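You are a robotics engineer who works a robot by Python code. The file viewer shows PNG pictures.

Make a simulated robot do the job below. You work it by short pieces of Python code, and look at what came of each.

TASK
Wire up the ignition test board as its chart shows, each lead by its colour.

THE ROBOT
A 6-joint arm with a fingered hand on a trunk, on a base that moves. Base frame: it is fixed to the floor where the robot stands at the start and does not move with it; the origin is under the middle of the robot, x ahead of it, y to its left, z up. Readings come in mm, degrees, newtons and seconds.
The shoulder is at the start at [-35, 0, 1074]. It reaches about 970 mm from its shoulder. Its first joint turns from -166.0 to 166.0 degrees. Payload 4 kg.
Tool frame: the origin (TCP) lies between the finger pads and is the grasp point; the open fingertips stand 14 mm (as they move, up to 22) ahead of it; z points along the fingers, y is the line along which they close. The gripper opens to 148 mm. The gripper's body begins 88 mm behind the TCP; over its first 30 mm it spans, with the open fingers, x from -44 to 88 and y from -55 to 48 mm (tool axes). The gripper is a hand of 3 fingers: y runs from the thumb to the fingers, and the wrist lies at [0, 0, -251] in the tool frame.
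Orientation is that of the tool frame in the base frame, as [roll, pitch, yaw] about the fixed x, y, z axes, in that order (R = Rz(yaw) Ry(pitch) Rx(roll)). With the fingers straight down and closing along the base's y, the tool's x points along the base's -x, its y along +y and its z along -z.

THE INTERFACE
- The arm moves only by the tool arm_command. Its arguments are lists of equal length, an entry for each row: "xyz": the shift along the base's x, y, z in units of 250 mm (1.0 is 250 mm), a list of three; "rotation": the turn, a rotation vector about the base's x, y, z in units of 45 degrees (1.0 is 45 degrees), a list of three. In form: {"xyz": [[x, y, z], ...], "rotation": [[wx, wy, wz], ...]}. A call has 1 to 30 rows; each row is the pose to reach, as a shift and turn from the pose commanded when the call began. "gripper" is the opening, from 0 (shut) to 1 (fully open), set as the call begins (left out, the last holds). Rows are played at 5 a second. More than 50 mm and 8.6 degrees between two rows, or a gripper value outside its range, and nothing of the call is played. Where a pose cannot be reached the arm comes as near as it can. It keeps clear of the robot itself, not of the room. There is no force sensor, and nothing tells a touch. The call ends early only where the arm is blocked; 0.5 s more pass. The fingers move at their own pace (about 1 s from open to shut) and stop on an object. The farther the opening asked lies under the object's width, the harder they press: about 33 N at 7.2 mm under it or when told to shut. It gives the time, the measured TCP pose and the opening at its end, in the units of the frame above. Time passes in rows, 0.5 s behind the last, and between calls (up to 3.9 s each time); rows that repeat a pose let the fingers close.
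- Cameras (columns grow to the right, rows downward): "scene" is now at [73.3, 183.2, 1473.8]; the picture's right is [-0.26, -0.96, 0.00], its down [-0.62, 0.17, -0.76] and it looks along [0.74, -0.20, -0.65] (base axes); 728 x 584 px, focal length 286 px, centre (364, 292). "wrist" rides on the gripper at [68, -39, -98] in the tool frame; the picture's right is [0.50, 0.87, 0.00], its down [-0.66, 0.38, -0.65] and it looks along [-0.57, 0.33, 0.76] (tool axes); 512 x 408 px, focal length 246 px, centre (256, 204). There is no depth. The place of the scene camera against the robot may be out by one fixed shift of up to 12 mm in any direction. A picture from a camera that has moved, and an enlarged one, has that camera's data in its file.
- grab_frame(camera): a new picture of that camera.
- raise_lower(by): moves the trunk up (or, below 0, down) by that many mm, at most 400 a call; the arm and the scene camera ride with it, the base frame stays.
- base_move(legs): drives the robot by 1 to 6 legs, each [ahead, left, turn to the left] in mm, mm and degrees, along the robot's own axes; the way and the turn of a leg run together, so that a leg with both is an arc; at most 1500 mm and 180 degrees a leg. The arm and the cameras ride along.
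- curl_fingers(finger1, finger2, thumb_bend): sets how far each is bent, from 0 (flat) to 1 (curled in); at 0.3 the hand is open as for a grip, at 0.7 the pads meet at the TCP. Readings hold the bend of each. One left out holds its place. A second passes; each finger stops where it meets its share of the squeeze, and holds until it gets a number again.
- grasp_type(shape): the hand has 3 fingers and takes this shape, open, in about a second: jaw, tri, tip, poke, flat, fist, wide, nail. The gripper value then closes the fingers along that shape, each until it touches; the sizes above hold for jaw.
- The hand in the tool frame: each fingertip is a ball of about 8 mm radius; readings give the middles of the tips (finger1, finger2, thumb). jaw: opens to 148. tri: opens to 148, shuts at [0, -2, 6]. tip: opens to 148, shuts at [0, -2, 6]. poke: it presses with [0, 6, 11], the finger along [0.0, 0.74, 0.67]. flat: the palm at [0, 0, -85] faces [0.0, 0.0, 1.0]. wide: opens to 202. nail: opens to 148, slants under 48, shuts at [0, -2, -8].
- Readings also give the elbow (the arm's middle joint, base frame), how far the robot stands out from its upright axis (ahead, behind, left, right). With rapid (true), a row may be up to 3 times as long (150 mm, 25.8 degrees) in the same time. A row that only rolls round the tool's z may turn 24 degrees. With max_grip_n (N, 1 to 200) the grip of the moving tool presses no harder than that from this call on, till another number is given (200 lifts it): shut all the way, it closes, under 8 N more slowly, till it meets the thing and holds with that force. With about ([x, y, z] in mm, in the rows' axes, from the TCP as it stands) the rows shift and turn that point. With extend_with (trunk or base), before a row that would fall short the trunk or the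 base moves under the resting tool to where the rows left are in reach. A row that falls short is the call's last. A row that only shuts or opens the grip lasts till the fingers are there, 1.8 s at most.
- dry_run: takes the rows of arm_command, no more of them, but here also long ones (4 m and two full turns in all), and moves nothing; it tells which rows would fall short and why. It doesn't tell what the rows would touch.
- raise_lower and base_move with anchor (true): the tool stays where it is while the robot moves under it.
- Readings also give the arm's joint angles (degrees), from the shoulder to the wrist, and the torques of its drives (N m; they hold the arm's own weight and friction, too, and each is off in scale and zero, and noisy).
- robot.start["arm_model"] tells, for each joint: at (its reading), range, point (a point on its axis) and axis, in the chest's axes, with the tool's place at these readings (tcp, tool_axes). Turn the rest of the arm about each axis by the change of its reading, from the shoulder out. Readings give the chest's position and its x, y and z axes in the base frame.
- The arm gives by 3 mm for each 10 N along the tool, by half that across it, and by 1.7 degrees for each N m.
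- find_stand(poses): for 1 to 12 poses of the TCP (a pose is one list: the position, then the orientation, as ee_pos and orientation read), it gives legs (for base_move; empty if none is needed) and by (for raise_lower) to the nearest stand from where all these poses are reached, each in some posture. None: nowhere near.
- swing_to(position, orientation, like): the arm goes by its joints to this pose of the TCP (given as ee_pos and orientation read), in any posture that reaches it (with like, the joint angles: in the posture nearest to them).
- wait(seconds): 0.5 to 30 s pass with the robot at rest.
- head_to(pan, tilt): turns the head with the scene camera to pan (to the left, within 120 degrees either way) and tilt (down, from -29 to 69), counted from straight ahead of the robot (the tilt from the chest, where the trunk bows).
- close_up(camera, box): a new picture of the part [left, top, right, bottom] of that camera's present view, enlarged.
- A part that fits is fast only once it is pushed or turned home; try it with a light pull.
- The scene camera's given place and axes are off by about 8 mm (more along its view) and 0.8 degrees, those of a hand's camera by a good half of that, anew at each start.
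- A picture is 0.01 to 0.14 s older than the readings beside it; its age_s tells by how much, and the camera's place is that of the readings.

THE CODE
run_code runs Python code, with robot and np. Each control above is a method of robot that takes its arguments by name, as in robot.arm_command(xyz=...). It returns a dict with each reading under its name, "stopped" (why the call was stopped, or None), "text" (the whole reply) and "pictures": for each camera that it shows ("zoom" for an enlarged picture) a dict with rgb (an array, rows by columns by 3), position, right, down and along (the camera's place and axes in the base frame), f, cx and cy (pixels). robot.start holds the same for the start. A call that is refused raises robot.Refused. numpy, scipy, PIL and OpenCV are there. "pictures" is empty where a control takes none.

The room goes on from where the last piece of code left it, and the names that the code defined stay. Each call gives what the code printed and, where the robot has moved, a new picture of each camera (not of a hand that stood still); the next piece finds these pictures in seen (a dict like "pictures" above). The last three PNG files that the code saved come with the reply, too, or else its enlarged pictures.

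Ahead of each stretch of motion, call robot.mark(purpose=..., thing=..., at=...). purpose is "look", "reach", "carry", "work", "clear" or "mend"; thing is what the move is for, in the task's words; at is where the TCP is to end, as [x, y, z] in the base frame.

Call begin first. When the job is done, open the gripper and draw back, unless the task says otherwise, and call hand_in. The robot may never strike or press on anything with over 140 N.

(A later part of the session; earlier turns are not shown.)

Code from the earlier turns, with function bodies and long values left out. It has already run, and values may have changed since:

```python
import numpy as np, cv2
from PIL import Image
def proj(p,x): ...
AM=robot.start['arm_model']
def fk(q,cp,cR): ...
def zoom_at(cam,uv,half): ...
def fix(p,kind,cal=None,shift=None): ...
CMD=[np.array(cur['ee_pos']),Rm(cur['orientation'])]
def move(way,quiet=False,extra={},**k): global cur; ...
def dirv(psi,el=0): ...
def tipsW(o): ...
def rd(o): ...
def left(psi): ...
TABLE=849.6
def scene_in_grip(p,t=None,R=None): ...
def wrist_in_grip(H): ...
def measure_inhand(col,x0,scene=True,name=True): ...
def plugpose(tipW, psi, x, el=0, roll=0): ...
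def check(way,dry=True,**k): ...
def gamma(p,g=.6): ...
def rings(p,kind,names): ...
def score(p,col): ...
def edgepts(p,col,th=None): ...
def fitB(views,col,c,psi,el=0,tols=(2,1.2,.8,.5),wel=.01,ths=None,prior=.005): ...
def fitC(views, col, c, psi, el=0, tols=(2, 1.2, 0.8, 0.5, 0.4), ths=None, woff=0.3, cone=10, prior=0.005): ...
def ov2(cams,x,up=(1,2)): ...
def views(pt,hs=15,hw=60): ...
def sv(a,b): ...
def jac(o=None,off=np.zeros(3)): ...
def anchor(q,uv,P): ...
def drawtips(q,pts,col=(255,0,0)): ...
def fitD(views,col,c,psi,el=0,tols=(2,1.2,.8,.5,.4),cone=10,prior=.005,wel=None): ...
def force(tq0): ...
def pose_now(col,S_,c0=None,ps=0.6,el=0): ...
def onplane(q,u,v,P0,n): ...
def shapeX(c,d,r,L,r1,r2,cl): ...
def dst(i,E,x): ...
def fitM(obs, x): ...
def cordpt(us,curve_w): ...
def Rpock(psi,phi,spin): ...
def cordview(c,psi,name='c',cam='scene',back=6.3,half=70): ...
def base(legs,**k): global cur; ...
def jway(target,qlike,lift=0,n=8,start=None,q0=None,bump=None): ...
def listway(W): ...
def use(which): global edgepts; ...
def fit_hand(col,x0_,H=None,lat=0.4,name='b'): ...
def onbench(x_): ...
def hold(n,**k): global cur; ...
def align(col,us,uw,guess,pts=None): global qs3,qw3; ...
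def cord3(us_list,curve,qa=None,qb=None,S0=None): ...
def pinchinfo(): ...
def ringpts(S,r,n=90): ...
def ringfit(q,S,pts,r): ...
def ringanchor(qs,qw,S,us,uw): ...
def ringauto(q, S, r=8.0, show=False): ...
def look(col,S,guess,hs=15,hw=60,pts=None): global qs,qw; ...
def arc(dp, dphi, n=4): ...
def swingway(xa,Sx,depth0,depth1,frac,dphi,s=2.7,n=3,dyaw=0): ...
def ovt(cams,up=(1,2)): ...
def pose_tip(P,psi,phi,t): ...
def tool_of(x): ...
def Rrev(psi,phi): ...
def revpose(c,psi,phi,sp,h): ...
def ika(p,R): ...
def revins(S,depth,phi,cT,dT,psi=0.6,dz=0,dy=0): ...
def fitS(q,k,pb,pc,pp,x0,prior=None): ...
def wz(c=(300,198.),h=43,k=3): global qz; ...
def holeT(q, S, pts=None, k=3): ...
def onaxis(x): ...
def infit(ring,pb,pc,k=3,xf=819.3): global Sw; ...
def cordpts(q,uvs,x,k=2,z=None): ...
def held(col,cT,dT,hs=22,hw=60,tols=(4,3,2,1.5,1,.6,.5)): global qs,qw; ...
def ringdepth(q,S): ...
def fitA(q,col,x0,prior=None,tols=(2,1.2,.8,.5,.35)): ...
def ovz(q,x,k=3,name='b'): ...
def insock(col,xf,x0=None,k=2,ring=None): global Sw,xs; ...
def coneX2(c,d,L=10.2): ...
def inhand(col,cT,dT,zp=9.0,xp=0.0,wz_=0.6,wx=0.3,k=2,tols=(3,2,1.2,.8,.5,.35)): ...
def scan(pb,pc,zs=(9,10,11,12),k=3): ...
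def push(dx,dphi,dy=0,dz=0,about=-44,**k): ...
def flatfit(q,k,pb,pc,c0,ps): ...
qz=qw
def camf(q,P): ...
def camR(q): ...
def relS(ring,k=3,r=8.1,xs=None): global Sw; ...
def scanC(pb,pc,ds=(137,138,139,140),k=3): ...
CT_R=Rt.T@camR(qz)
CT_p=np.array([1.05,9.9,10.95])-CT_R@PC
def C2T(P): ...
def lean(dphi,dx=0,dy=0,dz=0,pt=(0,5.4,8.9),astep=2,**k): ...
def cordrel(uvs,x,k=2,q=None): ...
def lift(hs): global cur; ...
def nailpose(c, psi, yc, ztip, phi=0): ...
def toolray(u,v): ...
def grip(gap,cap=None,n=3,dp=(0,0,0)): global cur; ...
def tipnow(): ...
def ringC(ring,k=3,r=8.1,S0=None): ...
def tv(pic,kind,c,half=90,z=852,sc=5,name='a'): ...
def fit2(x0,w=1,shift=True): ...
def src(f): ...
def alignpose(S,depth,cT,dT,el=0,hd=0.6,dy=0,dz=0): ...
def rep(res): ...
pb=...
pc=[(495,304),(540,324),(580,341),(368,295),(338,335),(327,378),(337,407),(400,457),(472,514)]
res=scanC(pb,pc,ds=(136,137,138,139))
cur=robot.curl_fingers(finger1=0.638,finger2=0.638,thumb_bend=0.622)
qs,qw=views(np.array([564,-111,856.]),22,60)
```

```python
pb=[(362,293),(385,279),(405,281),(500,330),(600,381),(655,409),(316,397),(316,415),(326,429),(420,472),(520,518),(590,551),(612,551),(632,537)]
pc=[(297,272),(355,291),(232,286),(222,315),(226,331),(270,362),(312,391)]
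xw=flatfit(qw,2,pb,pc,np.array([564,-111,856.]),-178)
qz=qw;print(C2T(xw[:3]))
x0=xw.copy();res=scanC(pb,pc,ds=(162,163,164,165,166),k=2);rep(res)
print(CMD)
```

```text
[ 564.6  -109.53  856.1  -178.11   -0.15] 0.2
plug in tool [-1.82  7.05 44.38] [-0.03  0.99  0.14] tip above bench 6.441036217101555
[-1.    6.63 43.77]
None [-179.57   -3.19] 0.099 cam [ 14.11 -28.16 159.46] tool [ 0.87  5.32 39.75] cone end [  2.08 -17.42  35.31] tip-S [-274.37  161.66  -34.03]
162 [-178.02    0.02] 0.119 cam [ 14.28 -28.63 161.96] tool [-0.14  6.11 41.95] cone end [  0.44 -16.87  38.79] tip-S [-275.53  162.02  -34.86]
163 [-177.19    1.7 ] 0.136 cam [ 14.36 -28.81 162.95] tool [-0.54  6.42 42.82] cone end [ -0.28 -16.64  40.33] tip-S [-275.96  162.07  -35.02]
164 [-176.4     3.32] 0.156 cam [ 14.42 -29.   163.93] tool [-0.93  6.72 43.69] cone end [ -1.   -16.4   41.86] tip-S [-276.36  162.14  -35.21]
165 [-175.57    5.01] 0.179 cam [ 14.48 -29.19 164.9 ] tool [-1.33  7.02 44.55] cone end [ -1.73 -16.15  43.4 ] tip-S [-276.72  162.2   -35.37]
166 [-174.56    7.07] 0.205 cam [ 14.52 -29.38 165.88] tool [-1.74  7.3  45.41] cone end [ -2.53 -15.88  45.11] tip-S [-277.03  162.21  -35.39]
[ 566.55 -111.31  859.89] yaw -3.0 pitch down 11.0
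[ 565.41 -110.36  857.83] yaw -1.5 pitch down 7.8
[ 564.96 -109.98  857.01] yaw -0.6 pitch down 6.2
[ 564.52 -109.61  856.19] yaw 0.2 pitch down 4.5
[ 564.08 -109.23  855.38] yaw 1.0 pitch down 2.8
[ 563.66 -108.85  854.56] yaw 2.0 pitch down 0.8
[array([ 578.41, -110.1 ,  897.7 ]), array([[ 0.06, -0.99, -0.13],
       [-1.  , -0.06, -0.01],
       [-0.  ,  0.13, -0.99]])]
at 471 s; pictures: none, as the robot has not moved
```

```python
Pw=CMD[0]+CMD[1]@np.array([-0.3,6.3,42.5]);Rg=Rrev(-177,0.5)
pg=Pw-Rg@np.array([1.3,12.5,9.5]);print(Pw,pg)
cur=robot.curl_fingers(thumb_bend=0.634)
o=move([(pg+[0,0,6]-2*dirv(-177),Rg)],step=7,astep=3,extra={'max_grip_n':8})
tq0=np.array(cur['joint torques'])
wz((284,186),54,3)
```

```text
[ 566.54 -110.48  856.41] [ 579.04 -108.53  865.8 ]
t 473.3 pos [581.2, -109.3, 872.6] err [ 0.16 -0.88  0.8 ] aerr [-0.3  -0.02  0.  ] 
 q [9.5, 17.0, 0.0, 120.2, 2.2, 33.7, 166.1] tips [[17.4, 9.1, 6.1], [-17.6, 9.9, 6.9], [0.3, -21.6, 5.9]] [0.64, 0.63, 0.63] base [200.5, -43.6, 0.4] chest [136.6, -41.2, 1078.7]
at 473 s; pictures: scene, wrist, b.png
```

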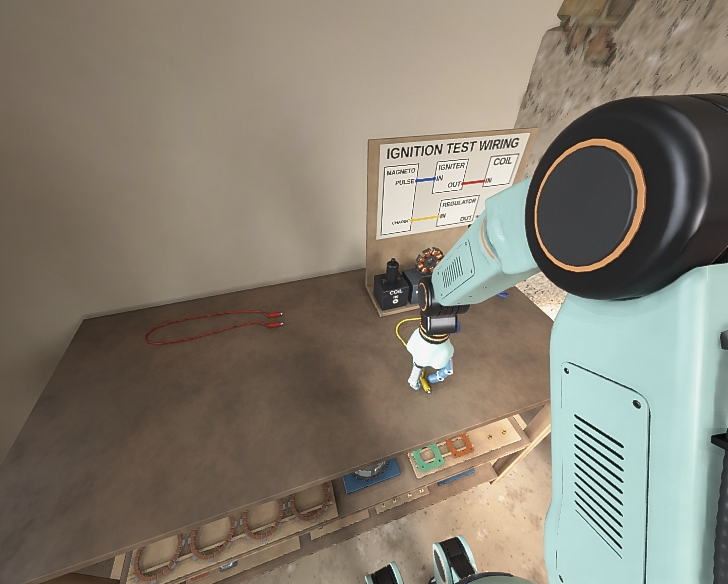

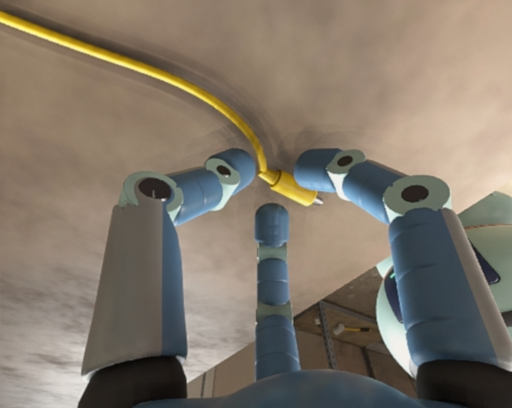

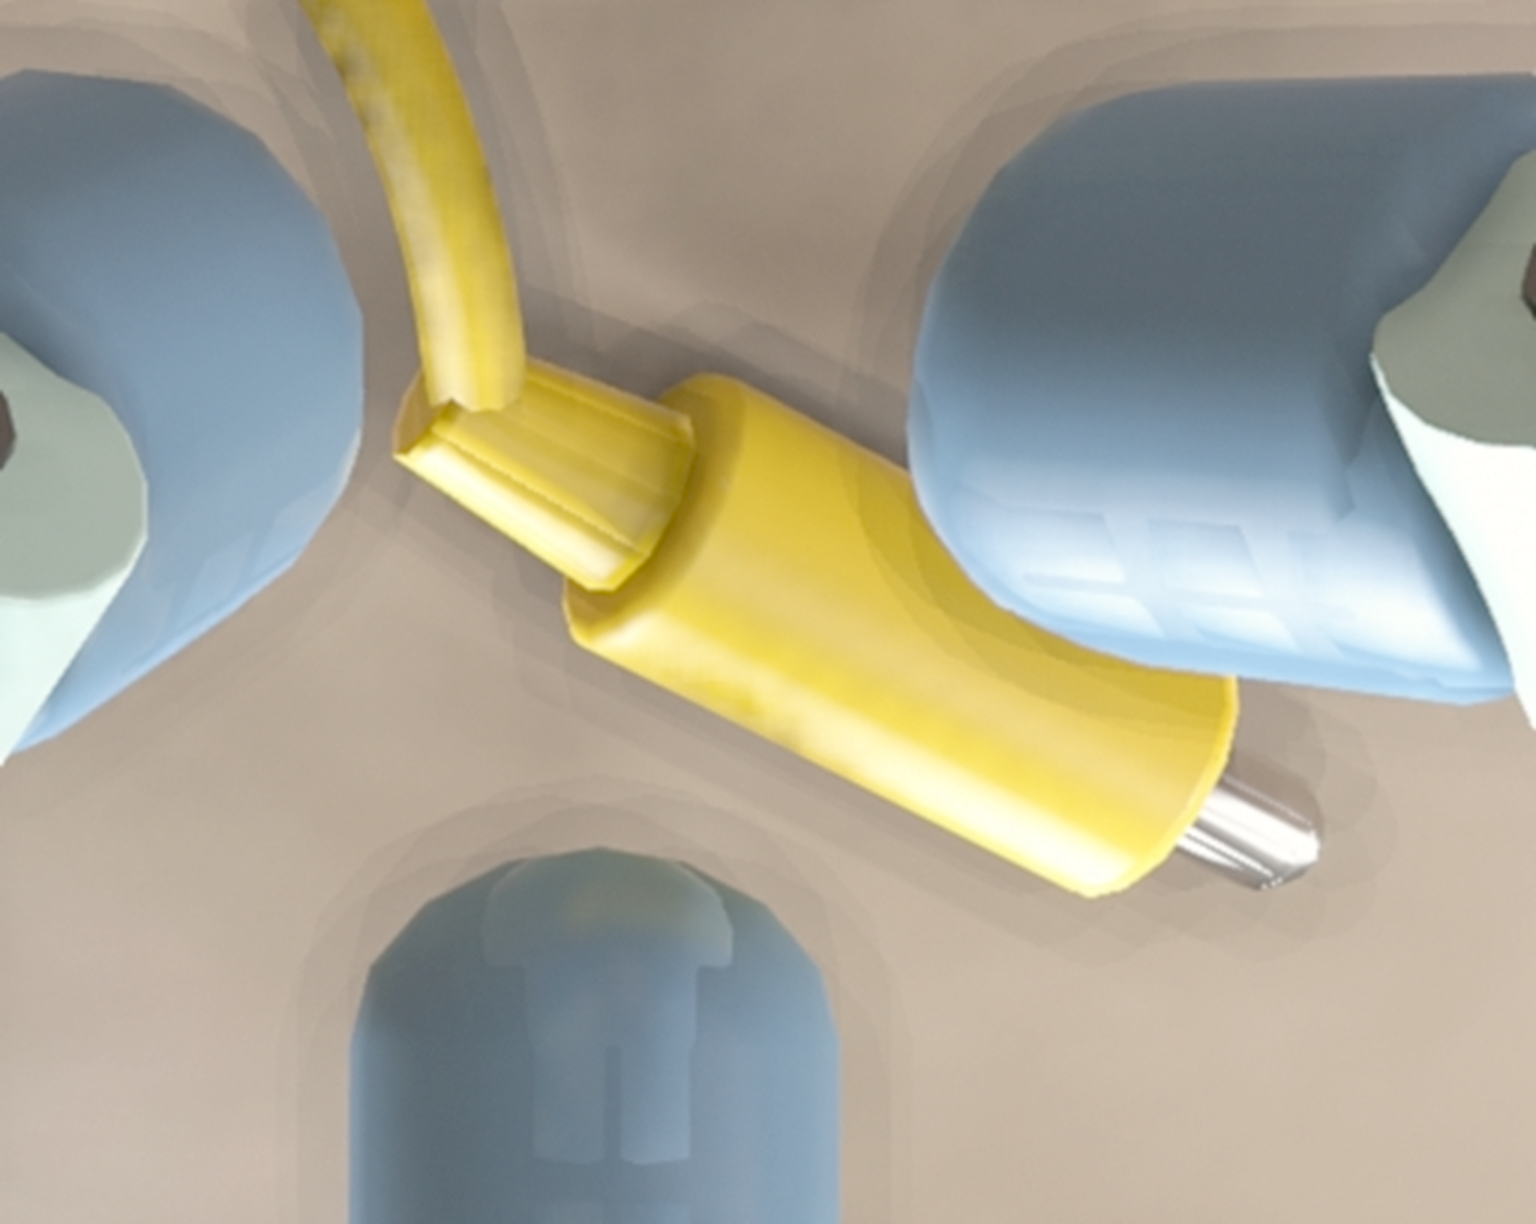

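```python
pb=[(660,398),(695,377),(730,377),(800,413),(900,466),(564,580),(566,615),(578,641),(700,703),(850,779),(1000,853),(1085,896),(1120,890),(1165,855),(1220,775),(1238,715),(1238,685)]
pc=[(532,358),(590,378),(650,399),(420,372),(400,405),(393,452),(402,464),(480,516),(555,566)]
x0=np.r_[qz['position']+camR(qz)@np.array([21,-9,142.]),-178,0]
res=scanC(pb,pc,ds=(141,142,143,144));rep(res)
```

```text
None [-178.83   -1.75] 0.081 cam [ 21.87  -9.3  143.41] tool [ 1.55 14.07 15.33] cone end [ 2.3  -9.1  14.39] tip-S [-273.32  162.27  -34.43]
141 [-180.54   -5.13] 0.102 cam [ 21.55  -9.14 141.05] tool [ 2.6  13.09 13.43] cone end [ 4.05 -9.95 11.13] tip-S [-272.2   161.94  -33.84]
142 [-179.91   -3.86] 0.087 cam [ 21.68  -9.21 142.03] tool [ 2.16 13.5  14.21] cone end [ 3.36 -9.61 12.43] tip-S [-272.67  162.11  -34.14]
143 [-179.18   -2.44] 0.08 cam [ 21.81  -9.27 143.  ] tool [ 1.73 13.9  15.  ] cone end [ 2.62 -9.25 13.79] tip-S [-273.14  162.24  -34.38]
144 [-178.3    -0.74] 0.08 cam [ 21.94  -9.35 143.99] tool [ 1.29 14.31 15.8 ] cone end [ 1.83 -8.88 15.27] tip-S [-273.58  162.31  -34.51]
[ 567.62 -110.42  858.93] yaw -1.9 pitch down 2.3
[ 568.67 -111.41  860.83] yaw -3.6 pitch down 5.7
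[ 568.23 -111.    860.04] yaw -3.0 pitch down 4.4
[ 567.8  -110.59  859.26] yaw -2.2 pitch down 3.0
[ 567.36 -110.17  858.46] yaw -1.3 pitch down 1.3
at 473 s; pictures: none, as the robot has not moved
```

```python
p=CMD[0]+2.0*dirv(-177)-0.3*left(-177)+[0,0,-6.3]
o=move([(p,CMD[1])],step=3);print('F',force(tq0));wz((284,190),54,3)
Image.fromarray(gamma(qz)).resize((1024,816)).save('a.png')
cur=robot.curl_fingers(finger1=0.683,finger2=0.683);rd(cur);print('F',force(tq0),cur['ee_pos'])
robot.mark(purpose='carry',thing='yellow lead, second plug to REGULATOR IN',at=[777.,-347.,900.])
lift((1.5,3,5,8,12))
wz((284,190),54,3)
```

```text
t 474.4 pos [578.8, -107.9, 866.0] err [-0.22  0.33  0.5 ] aerr [-0.3  -0.02  0.  ] 
 q [9.4, 17.7, 0.0, 120.8, 2.2, 32.5, 166.1] tips [[17.4, 9.1, 6.1], [-17.6, 9.9, 6.9], [0.3, -21.6, 5.9]] [0.64, 0.63, 0.63] base [200.5, -43.6, 0.4] chest [136.6, -41.3, 1078.7]
F [ 0.2 -0.2 -0. ]
475.7 [0.67, 0.66, 0.63] [[11.5, 7.7, 5.5], [-11.8, 7.0, 6.7], [0.3, -21.6, 5.9]]
F [ 0.1 -0.2 -0.8] [578.6, -107.9, 866.5]
477.1 [0.66, 0.68, 0.63] [[12.9, 5.9, 6.5], [-10.9, 6.1, 6.1], [0.3, -21.6, 5.9]]
[578.7, -107.8, 877.4] F [-0.2 -0.2  0.1]
[[ 573.43 -121.03   21.42]
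 [ 571.99  -97.27   21.7 ]
 [ 600.24 -107.     21.71]]
at 477 s; pictures: scene, wrist, a.png, b.png
```

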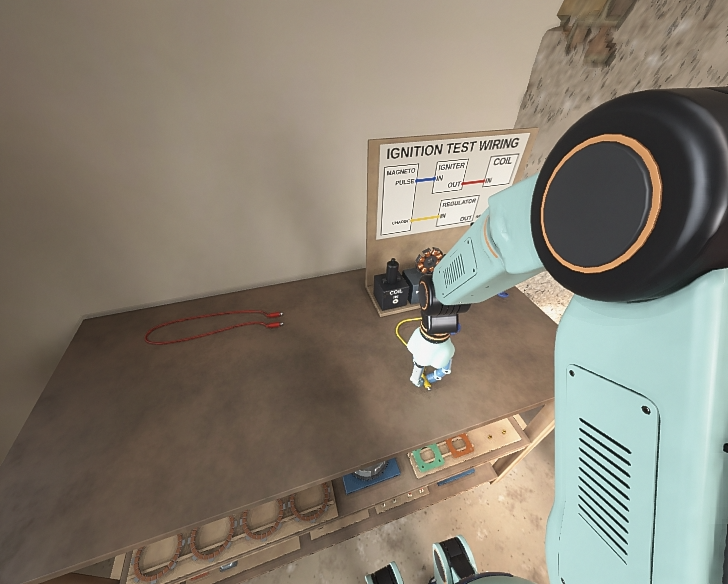

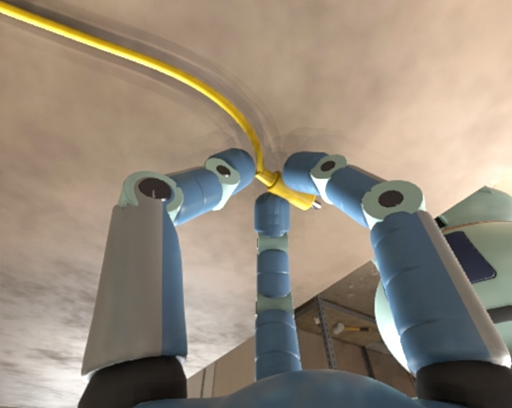

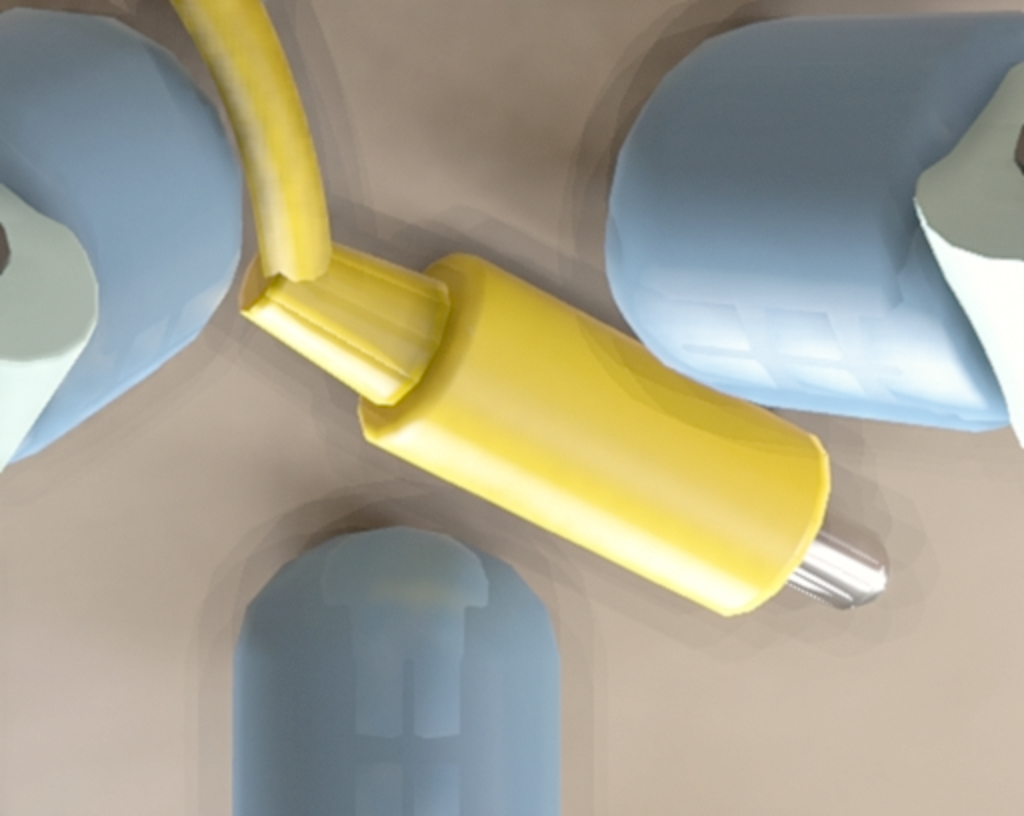

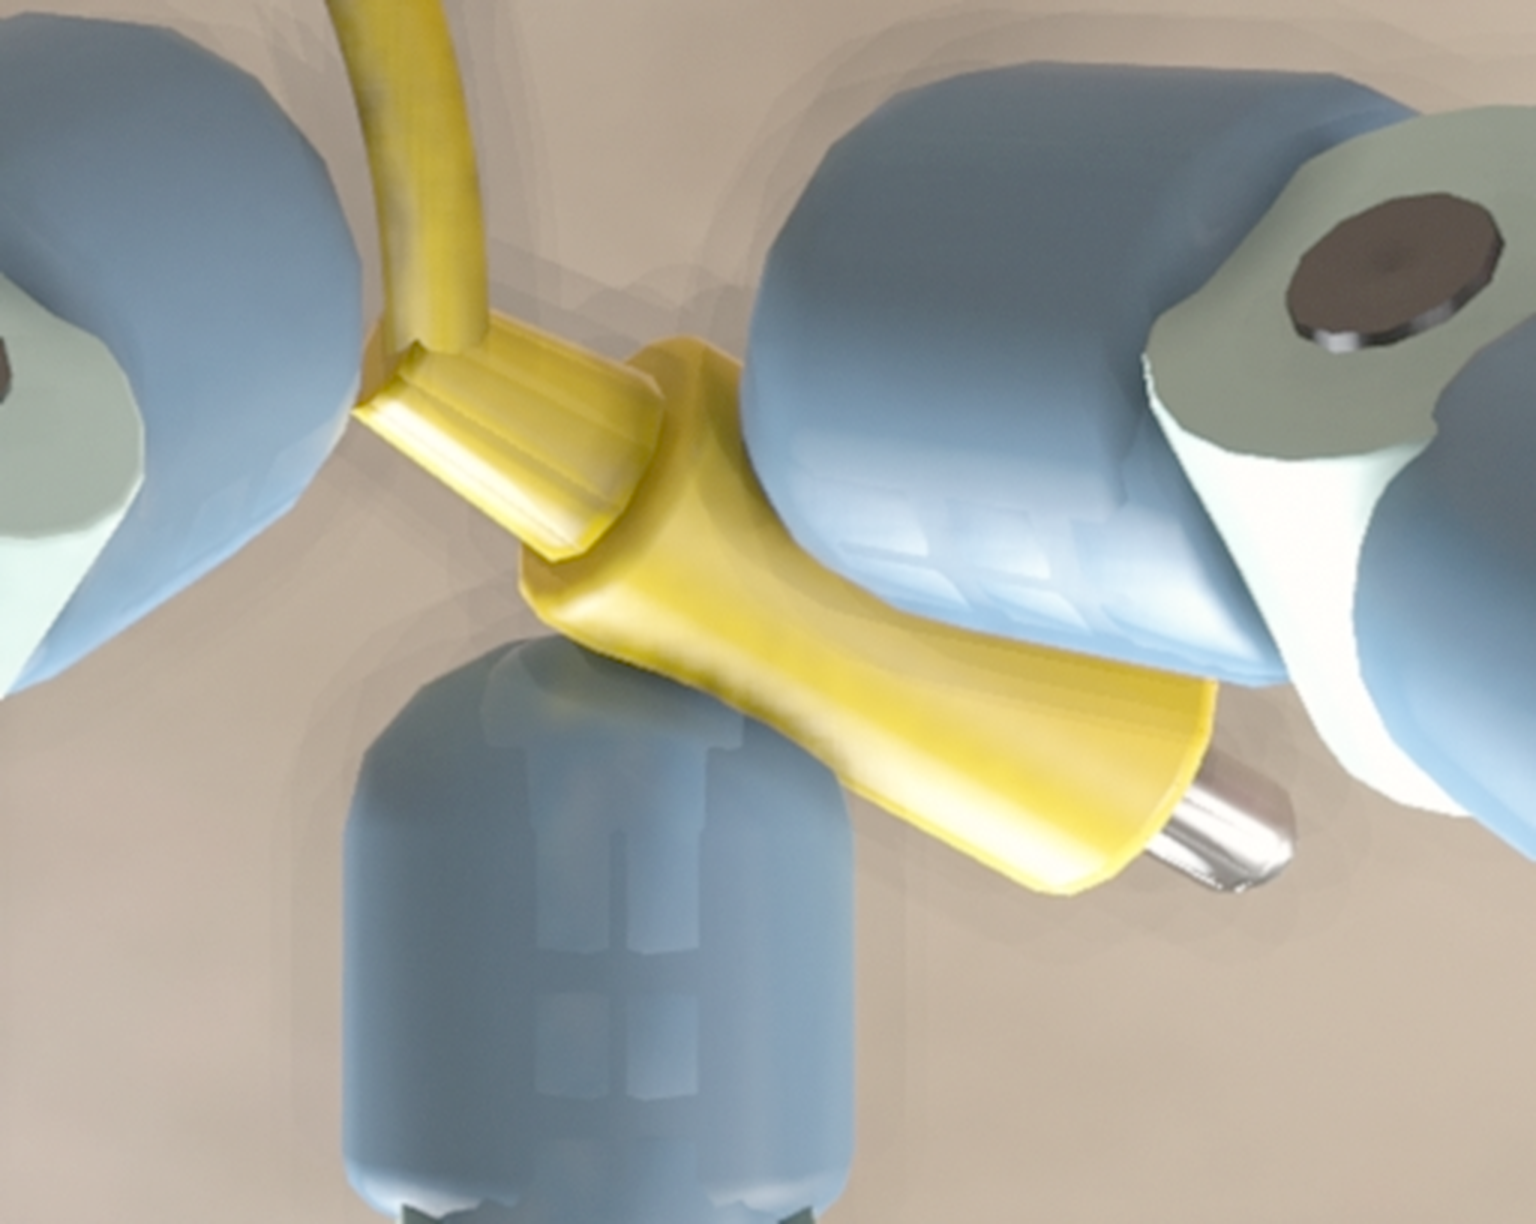

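```python
pb=[(628,360),(660,341),(695,337),(737,360),(521,545),(520,582),(538,615),(580,643),(850,787),(950,842),(1030,887),(1070,894),(1105,880),(1145,842),(1195,770),(1213,720),(1216,688)]
pc=[(495,311),(560,336),(620,359),(380,328),(355,410),(420,460),(512,531)]
x0=np.r_[qz['position']+camR(qz)@np.array([20,-7,138.]),-180,0]
res=scanC(pb,pc,ds=(136,137,138,139));rep(res)
```

```text
None [-182.82   -3.89] 0.105 cam [ 19.57  -7.32 136.42] tool [ 3.02 10.57  8.72] cone end [  5.36 -12.44   6.95] tip-S [-272.26  163.8   -23.69]
136 [-183.11   -4.48] 0.104 cam [ 19.52  -7.3  136.01] tool [ 3.21 10.4   8.39] cone end [  5.67 -12.58   6.39] tip-S [-272.06  163.73  -23.59]
137 [-182.34   -2.91] 0.104 cam [ 19.63  -7.35 137.  ] tool [ 2.75 10.8   9.18] cone end [  4.9  -12.26   7.81] tip-S [-272.54  163.87  -23.76]
138 [-181.42   -1.08] 0.109 cam [ 19.74  -7.41 137.99] tool [ 2.28 11.2   9.97] cone end [  4.07 -11.92   9.34] tip-S [-273.    163.95  -23.85]
139 [-180.4     0.92] 0.116 cam [ 19.85  -7.47 138.97] tool [ 1.83 11.59 10.76] cone end [  3.19 -11.57  10.93] tip-S [-273.44  163.99  -23.86]
[ 568.62 -110.43  870.51] yaw -5.8 pitch down 4.4
[ 568.8  -110.61  870.83] yaw -6.1 pitch down 5.0
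[ 568.37 -110.18  870.05] yaw -5.3 pitch down 3.4
[ 567.94 -109.74  869.26] yaw -4.4 pitch down 1.6
[ 567.52 -109.3   868.47] yaw -3.4 pitch down -0.4
at 477 s; pictures: none, as the robot has not moved
```

```python
r_=res[3];PC=camf(qz,r_[:3])*137.8/138;DC=camR(qz).T@dirv(r_[3],r_[4]);cT=CT_p+CT_R@PC;dT=CT_R@DC
Sr=np.array([819.2,-345.2,891.0])
pe,Re,v=alignpose(Sr,-10,cT,dT,el=1.5,hd=-0.6);print(pe,v)
def at(c,psi,phi): R=Rrev(psi,phi);return np.array(c,float)-R@cT,R
W1=[at((566,-116,884),-170,1),at((570,-165,893),-132,1.5),at((598,-240,894),-85,2),at((640,-293,894),-50,2.5)]
W2=[at((700,-332,893),-18,3),(pe+[-18,0,0.5],Re),(pe,Re)]
qs_=check(W1+W2,step=20,astep=6)
o=move(W1,step=16,astep=5.5)
wz((284,190),54,3)
```

```text
[ 775.57 -348.21  899.62] [3.81 3.08]
33 rows; first 28 : every row is in reach
Traceback (most recent call last):
  File "code92", line 11, in check
    q,e=ik(p,R,cp,cR,q);qs.append(np.r_[q[J],e])
        ~~^^^^^^^^^^^^^
  File "code8", line 32, in ik
    r=least_squares(f,np.clip(np.array(q0)[J],lo+.1,hi-.1),bounds=(lo,hi));q=np.zeros(7);q[J]=r.x
  File "code8", line 29, in f
    q=np.zeros(7);q[J]=x;pp,RR=fk(q,cp,cR)
                               ~~^^^^^^^^^
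  File "code8", line 21, in fk
    a=axs[i]/np.linalg.norm(axs[i]);Ri=Rot.from_rotvec(a*np.radians(q[i]-at[i])).as_matrix()
                                                                         ~~^^^
TypeError: 'function' object is not subscriptable
at 477 s; pictures: scene, wrist
```

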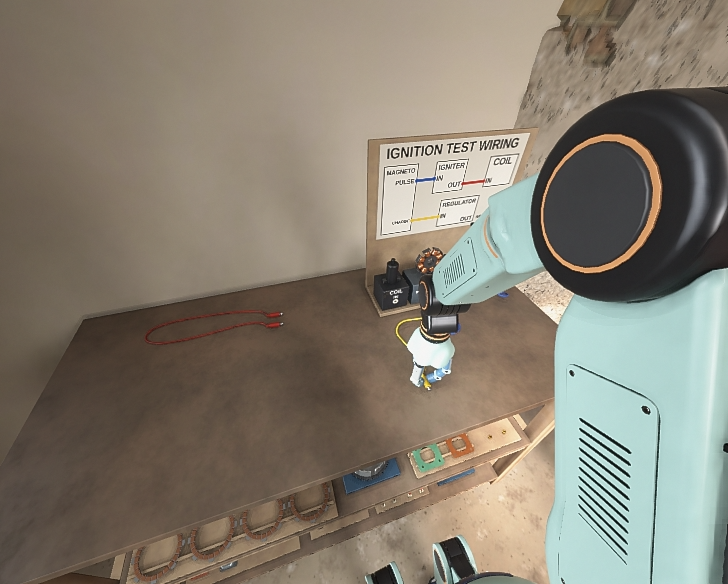

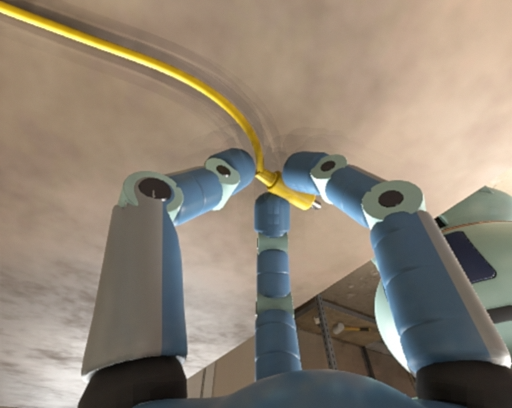

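```python
plugat=at
at=np.array(AM['at'])
print(fk(np.array(cur['joint angles']),np.array(cur['chest position']),np.array(cur['chest axes']).T)[0],cur['ee_pos'])
qs_=check(W1+W2,step=20,astep=6,dry=False)
assert qs_[:,-1].max()<1 and np.abs(np.diff(qs_,axis=0)).max()<15
o=move(W1,step=16,astep=5.5)
wz((284,190),54,3)
```

```text
[ 578.58 -107.57  877.83] [578.7, -107.8, 877.4]
q min [ 10.  14.  54.   2.  36. -35.   0.] max [ 31.  49. 120.   7.  66. 162.   0.] end [ 28.  49.  54.   7.  66. -34.   0.] maxstep 7.0781465367226275
t 482.5 pos [630.1, -284.7, 903.6] err [-0.67  0.99  0.28] aerr [ 0. -0.  0.] 
 q [28.6, 24.9, 0.0, 100.3, 5.4, 44.2, 18.3] tips [[12.9, 5.9, 6.5], [-10.3, 5.5, 6.7], [0.3, -21.6, 5.9]] [0.66, 0.68, 0.63] base [200.5, -43.6, 0.4] chest [136.8, -41.3, 1078.7]
at 482 s; pictures: scene, wrist, b.png
```

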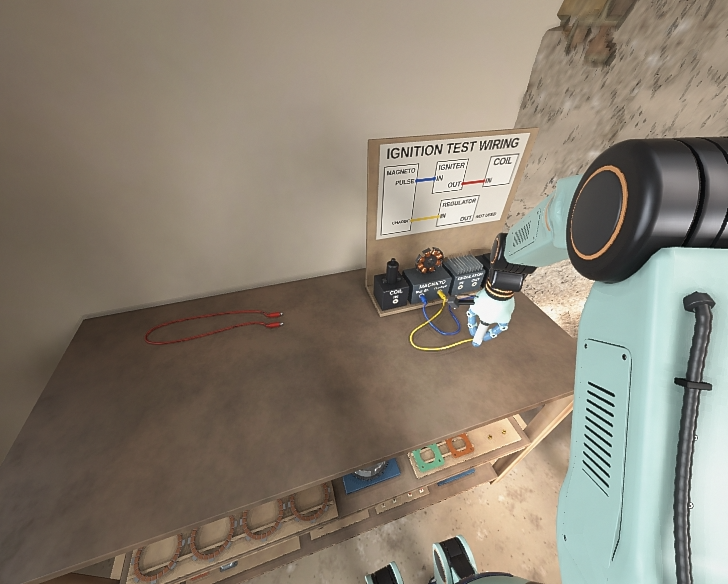

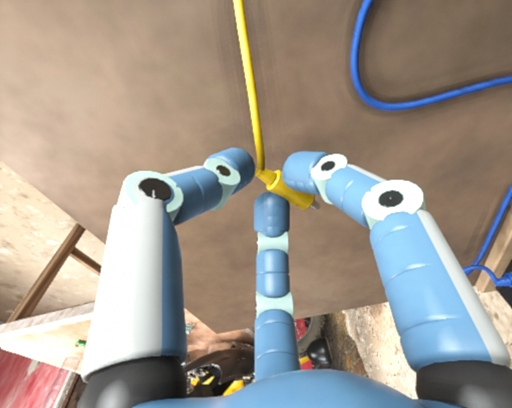

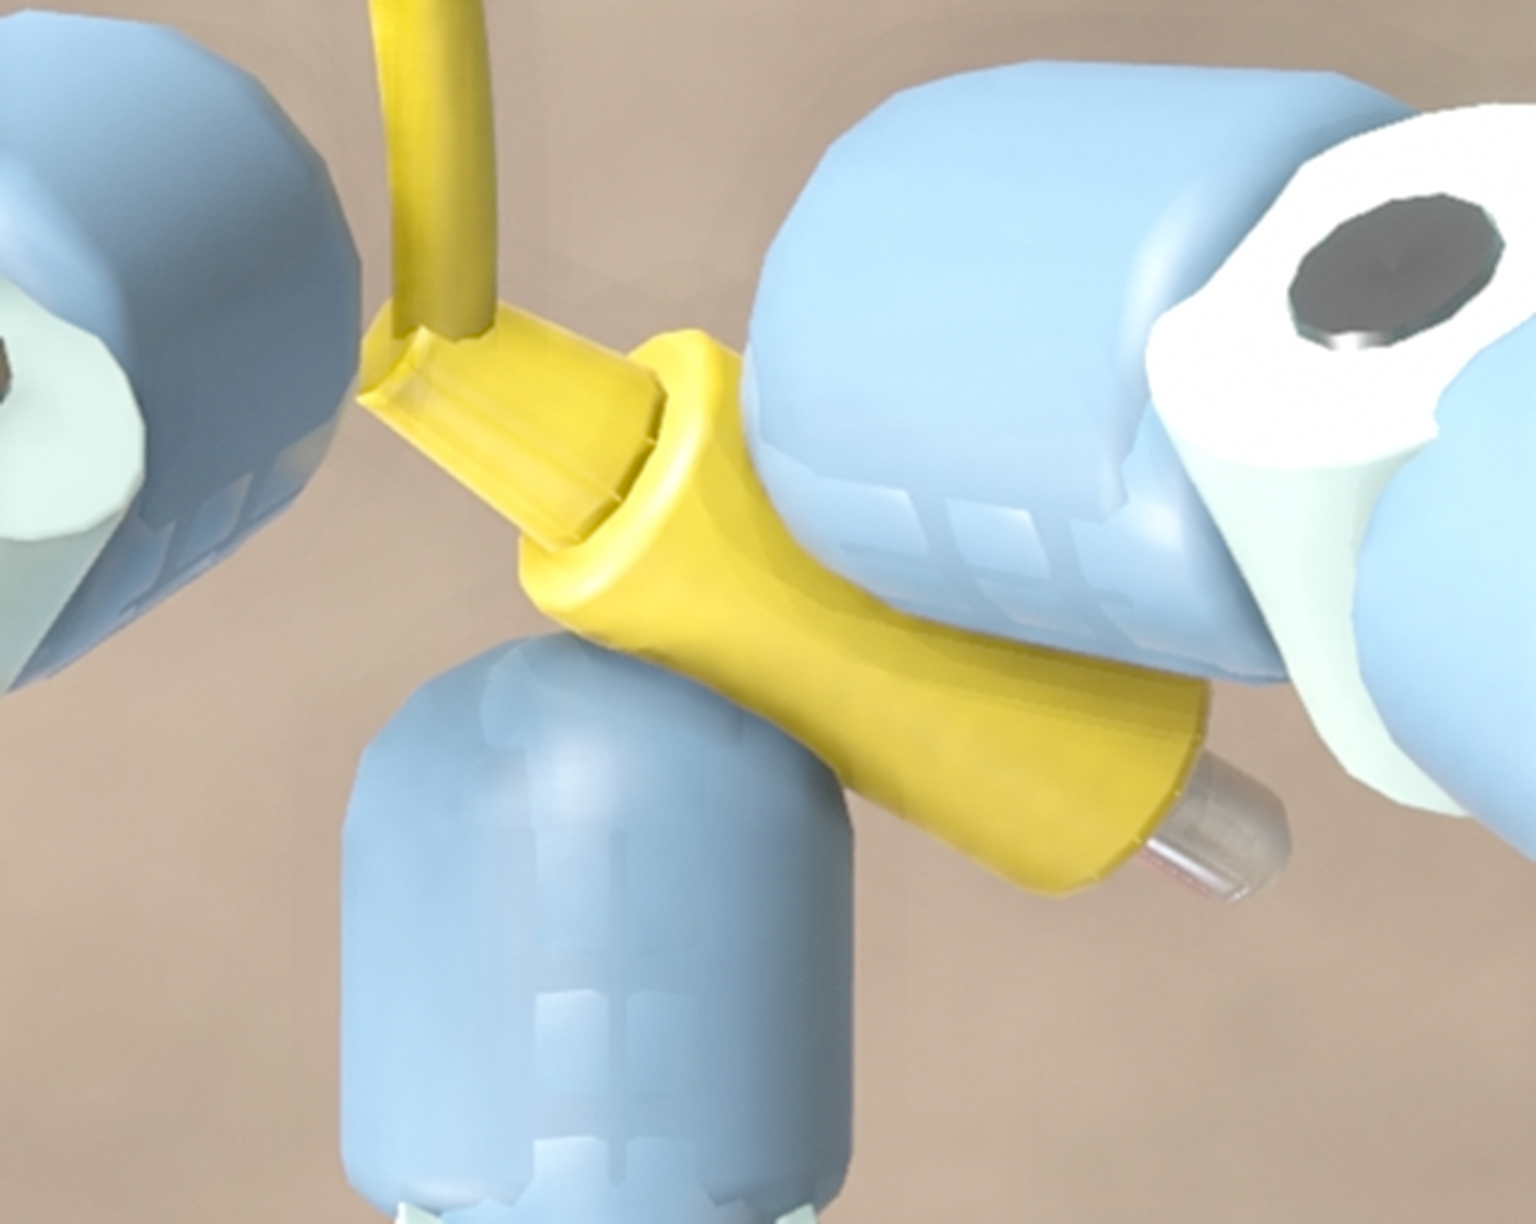

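```python
q=fix(robot.grab_frame(camera='scene')['pictures']['scene'],'scene')
qs=fix(zoom_at('scene',proj(q,np.array([815,-310,900.])),48),'scene')
im=np.ascontiguousarray(cv2.resize(gamma(qs),None,fx=2,fy=2,interpolation=cv2.INTER_CUBIC))
for S_ in ([820.2,-346.4,891.3],[819.3,-275,891.3],[819.3,-215.5,891.3],[820.2,-346.4,937]):
    u=proj(qs,np.array(S_))*2;cv2.drawMarker(im,(int(u[0]),int(u[1])),(255,0,0),0,12,1)
Image.fromarray(im).save('a.png')
pb=[(628,355),(660,334),(700,330),(740,356),(521,540),(520,578),(538,607),(580,636),(850,790),(950,846),(1020,888),(1060,897),(1100,880),(1140,845),(1192,770),(1208,720),(1211,688)]
pc=[(502,300),(560,325),(620,352),(386,305),(358,400),(420,449),(512,520)]
c_,d2,t_=tipnow();x0=np.r_[c_,-55,0]
res=scanC(pb,pc,ds=(137,138,139));rep(res)
```

```text
None [-55.69   0.61] 0.081 cam [ 19.55  -7.46 137.35] tool [ 2.58 10.81  9.52] cone end [  4.9  -12.26   8.79] tip-S [-167.4   -37.65    2.6 ]
137 [-55.97   0.04] 0.08 cam [ 19.51  -7.44 137.01] tool [ 2.74 10.67  9.24] cone end [  5.17 -12.38   8.28] tip-S [-167.47  -37.5     2.65]
138 [-55.06   1.87] 0.081 cam [ 19.62  -7.51 137.99] tool [ 2.28 11.06 10.04] cone end [  4.35 -12.05   9.81] tip-S [-167.26  -37.91    2.58]
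139 [-54.04   3.89] 0.087 cam [ 19.72  -7.57 138.98] tool [ 1.82 11.45 10.82] cone end [  3.47 -11.68  11.41] tip-S [-167.04  -38.26    2.59]
[ 638.84 -292.45  895.05] yaw -5.7 pitch down 1.8
[ 638.87 -292.24  895.32] yaw -6.0 pitch down 2.4
[ 638.79 -292.86  894.55] yaw -5.1 pitch down 0.5
[ 638.71 -293.48  893.78] yaw -4.1 pitch down -1.5
at 482 s; pictures: a.png
```

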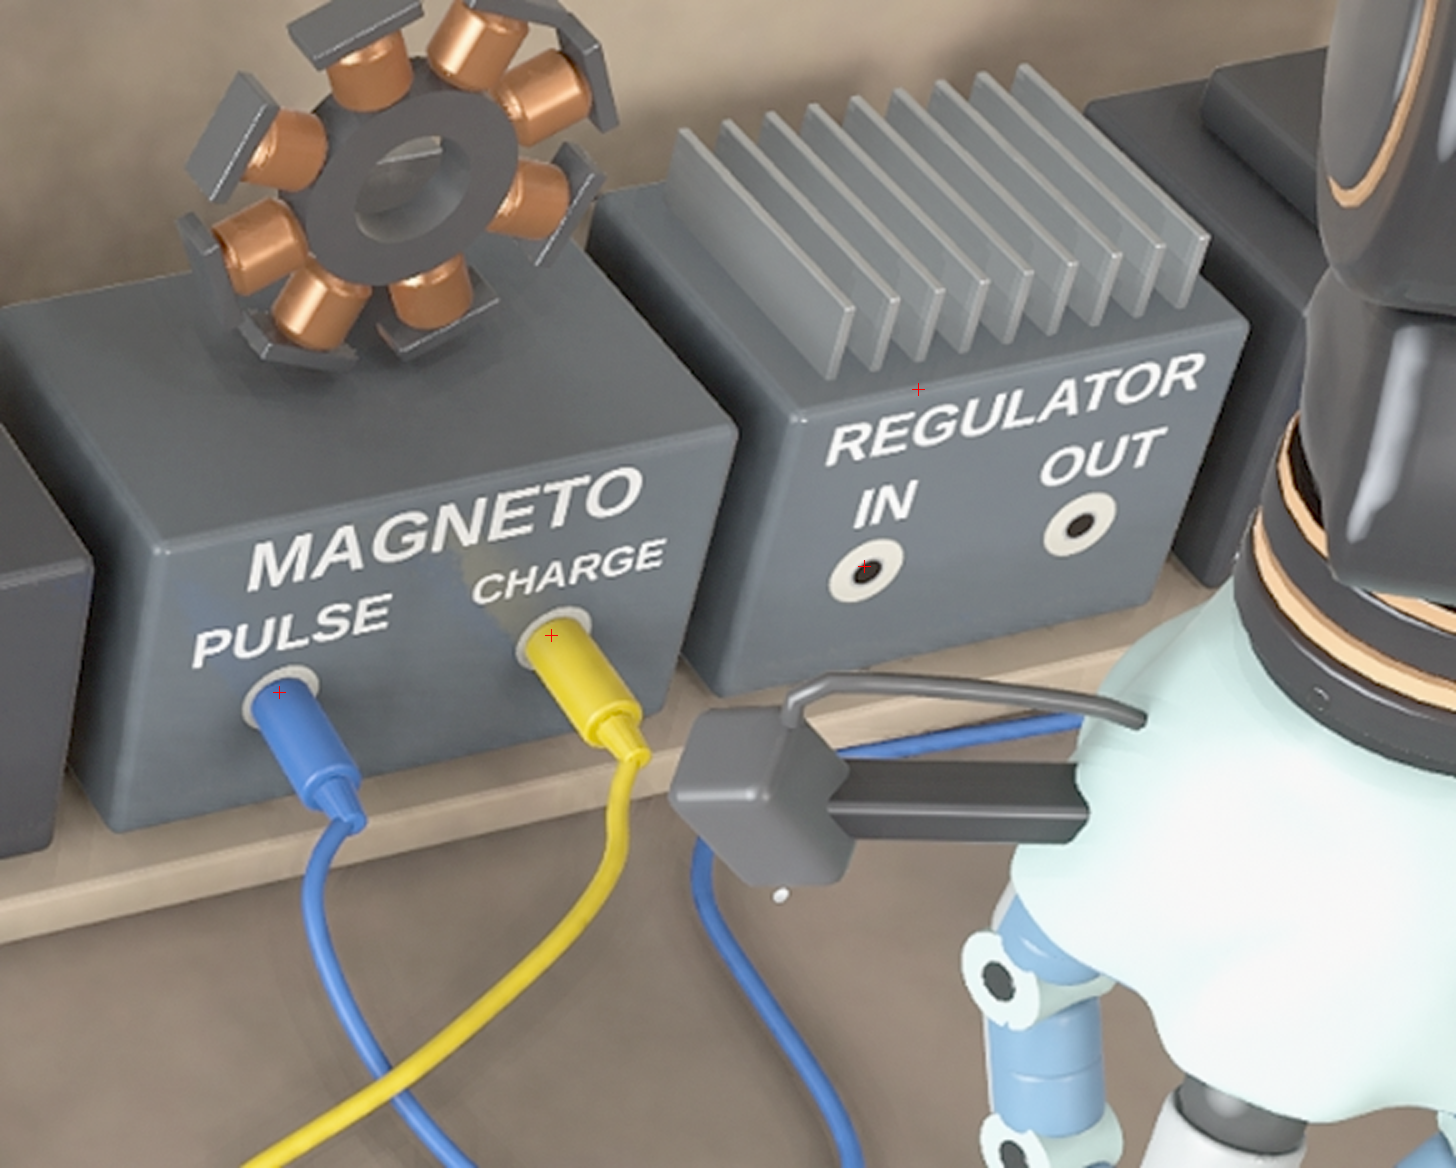

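```python
r_=(res[0]+res[2])/2;PC=camf(qz,r_[:3]);DC=camR(qz).T@dirv(r_[3],r_[4]);cT=CT_p+CT_R@PC;dT=CT_R@DC
pe,Re,v=alignpose(Sr,-9,cT,dT,el=1.8,hd=-1.0);print(pe,v)
W2=[plugat((700,-332,893),-18,3),(pe+[-18,0,0.5],Re),(pe,Re)]
o=move(W2,step=14,astep=5)
tq0=np.array(cur['joint torques'])
wz((298,196),54,3);c_,d2,t_=tipnow();print(t_,d2)
```

```text
[ 776.81 -348.21  899.5 ] [4.43 2.99]
t 485.7 pos [775.8, -348.5, 900.7] err [-1.01 -0.29  1.2 ] aerr [-0.1  -0.02 -0.03] 
 q [28.3, 49.1, 0.0, 54.1, 6.7, 65.9, -34.6] tips [[12.9, 5.9, 6.5], [-10.3, 5.5, 6.7], [0.3, -21.6, 5.9]] [0.66, 0.68, 0.63] base [200.5, -43.6, 0.4] chest [136.5, -41.3, 1078.7]
[ 809.   -346.28  891.06] [ 1.   -0.02  0.03]
at 486 s; pictures: scene, wrist, b.png
```

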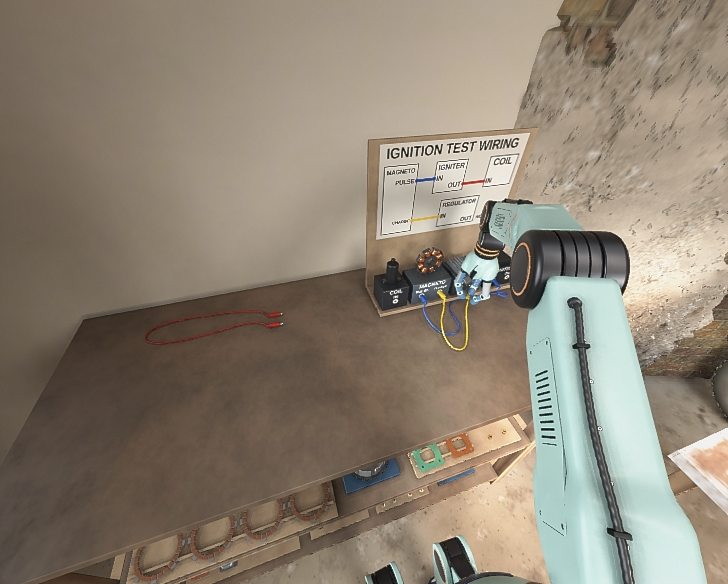

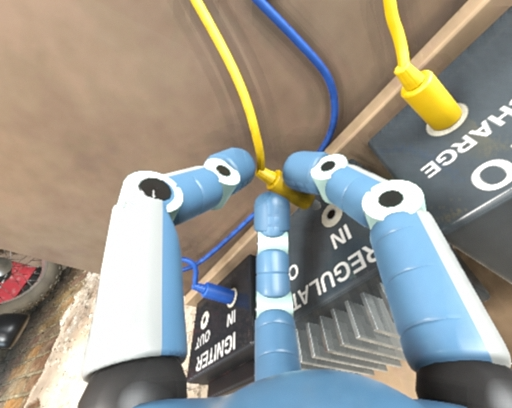

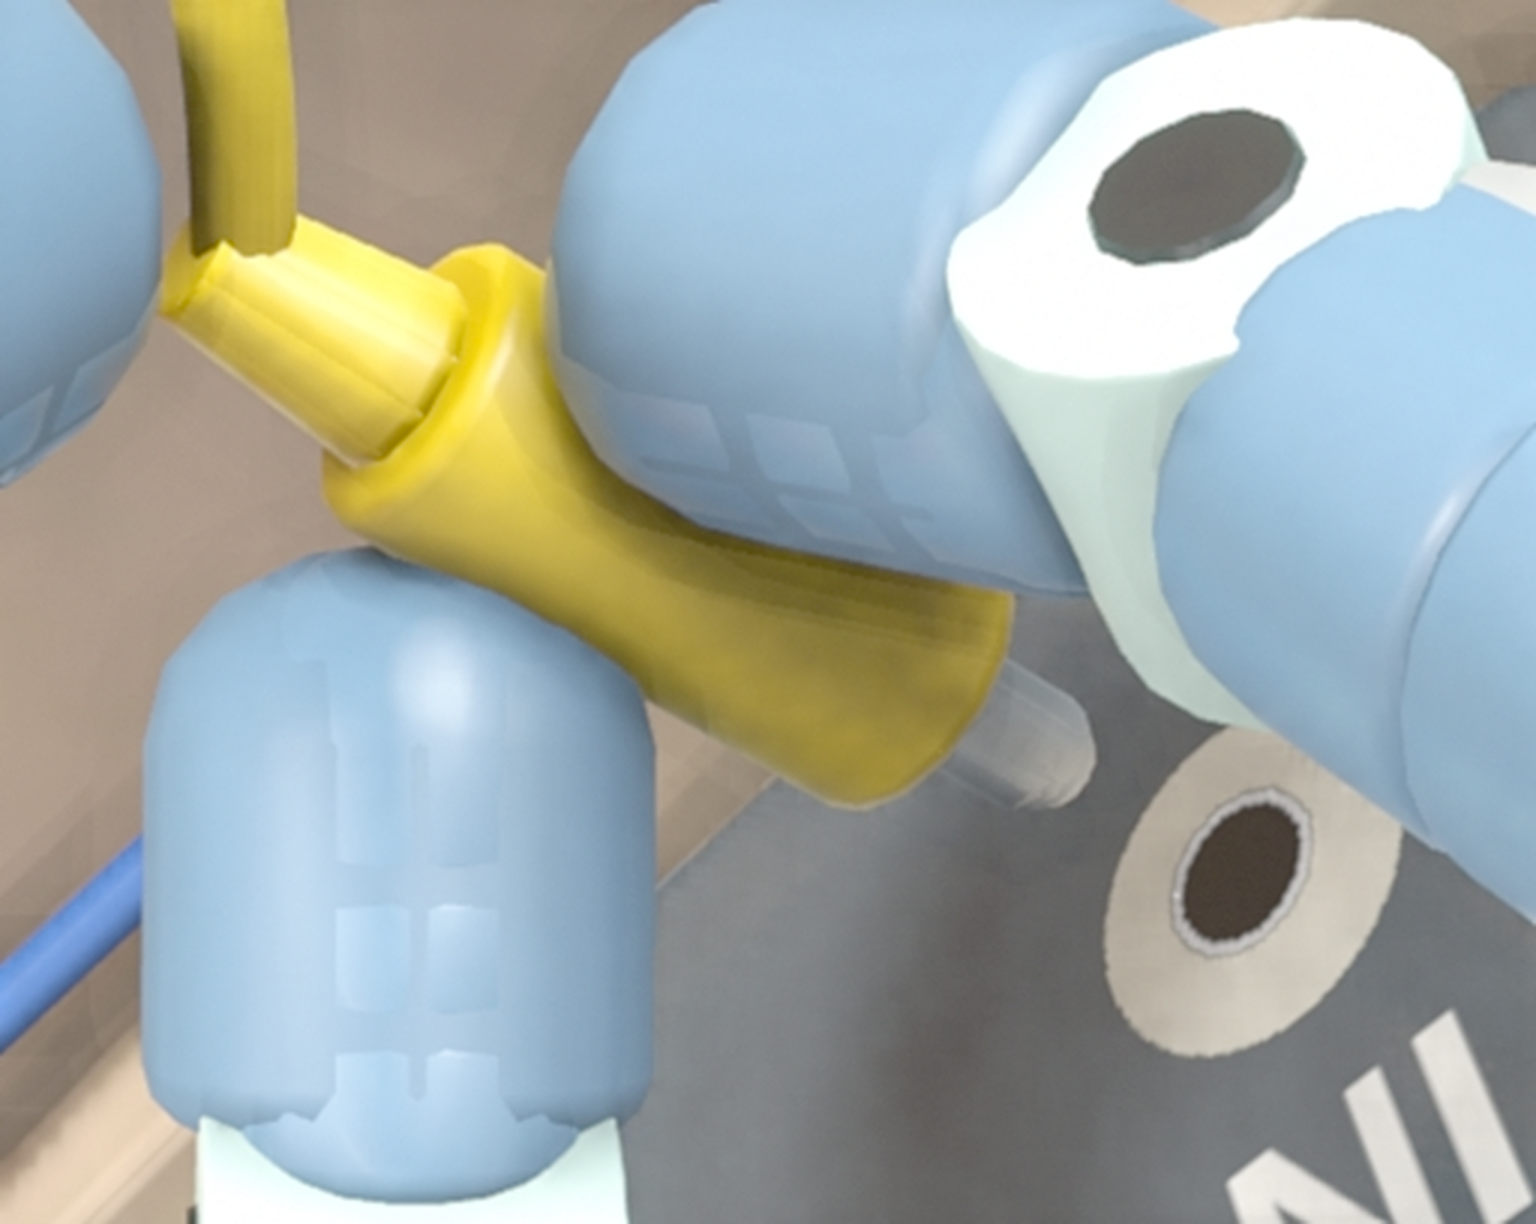

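```python
x0=np.r_[c_,-1,1.5]
pb=[(430,268),(462,248),(500,243),(543,268),(323,452),(323,492),(342,524),(380,548),(660,708),(750,760),(820,799),(860,809),(900,797),(940,762),(992,685),(1010,635),(1013,600)]
pc=[(303,214),(360,238),(422,266),(186,225),(162,315),(220,361),(315,434)]
ring=[(1228,728),(1185,757),(1145,805),(1115,870),(1104,940),(1116,1005),(1150,1045),(1200,1058),(1260,1040),(1320,993),(1365,930),(1393,865),(1401,830)]
Sf,S1=ringC(ring,S0=np.array([819.5,-345,892.5]))
Sw=(Sf+S1)/2
res=scanC(pb,pc,ds=(137,138,139));rep(res)
```

```text
ring free [ 818.53 -345.78  892.26] 0.61 cam [ 45.7    6.47 149.17] | on old depth [ 818.63 -345.83  892.12] cam [ 45.75   6.45 149.35]
None [-1.91  0.28] 0.082 cam [ 19.56  -7.47 136.92] tool [ 2.83 10.68  9.2 ] cone end [  5.33 -12.36   8.08] tip-S [-9.89 -0.38 -1.17]
137 [-1.85  0.4 ] 0.081 cam [ 19.57  -7.47 137.  ] tool [ 2.8  10.71  9.26] cone end [  5.27 -12.34   8.19] tip-S [-9.85 -0.39 -1.18]
138 [-1.03  2.08] 0.086 cam [ 19.68  -7.53 137.98] tool [ 2.34 11.1  10.04] cone end [  4.48 -12.     9.65] tip-S [-9.4 -0.5 -1.3]
139 [0.   4.13] 0.098 cam [ 19.79  -7.59 138.97] tool [ 1.88 11.49 10.83] cone end [  3.6  -11.64  11.27] tip-S [-8.97 -0.53 -1.27]
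[ 786.5  -345.45  890.91] yaw -6.2 pitch down 2.8
[ 786.54 -345.48  890.85] yaw -6.1 pitch down 2.6
[ 787.   -345.91  890.09] yaw -5.3 pitch down 1.0
[ 787.47 -346.34  889.32] yaw -4.3 pitch down -1.1
at 486 s; pictures: none, as the robot has not moved
```

```python
r_=res[2];PC=camf(qz,r_[:3]);DC=camR(qz).T@dirv(r_[3],r_[4])
robot.mark(purpose='work',thing='push yellow plug into REGULATOR IN',at=[float(a) for a in CMD[0]+[17,0.6,1.2]])
o=move([(CMD[0]+[7,0.6,1.2],CMD[1])],step=2.5)
print('F',force(tq0));wz((298,196),54,3)
c_,d2,t_=tipnow();print('tip',t_,'d',d2,'tip-S',t_-Sw)
```

```text
t 486.7 pos [783.2, -348.3, 900.0] err [-0.61 -0.69 -0.7 ] aerr [ 0.1  -0.   -0.13] 
 q [28.1, 50.3, 0.0, 51.3, 6.6, 67.4, -34.1] tips [[12.9, 5.9, 6.5], [-10.3, 5.5, 6.7], [0.3, -21.6, 5.9]] [0.66, 0.68, 0.63] base [200.5, -43.6, 0.4] chest [136.6, -41.3, 1078.7]
F [-0.3 -0.1  0.2]
tip [ 815.35 -345.5   893.38] d [ 1.   -0.02  0.04] tip-S [-3.23  0.3   1.2 ]
at 487 s; pictures: scene, wrist, b.png
```

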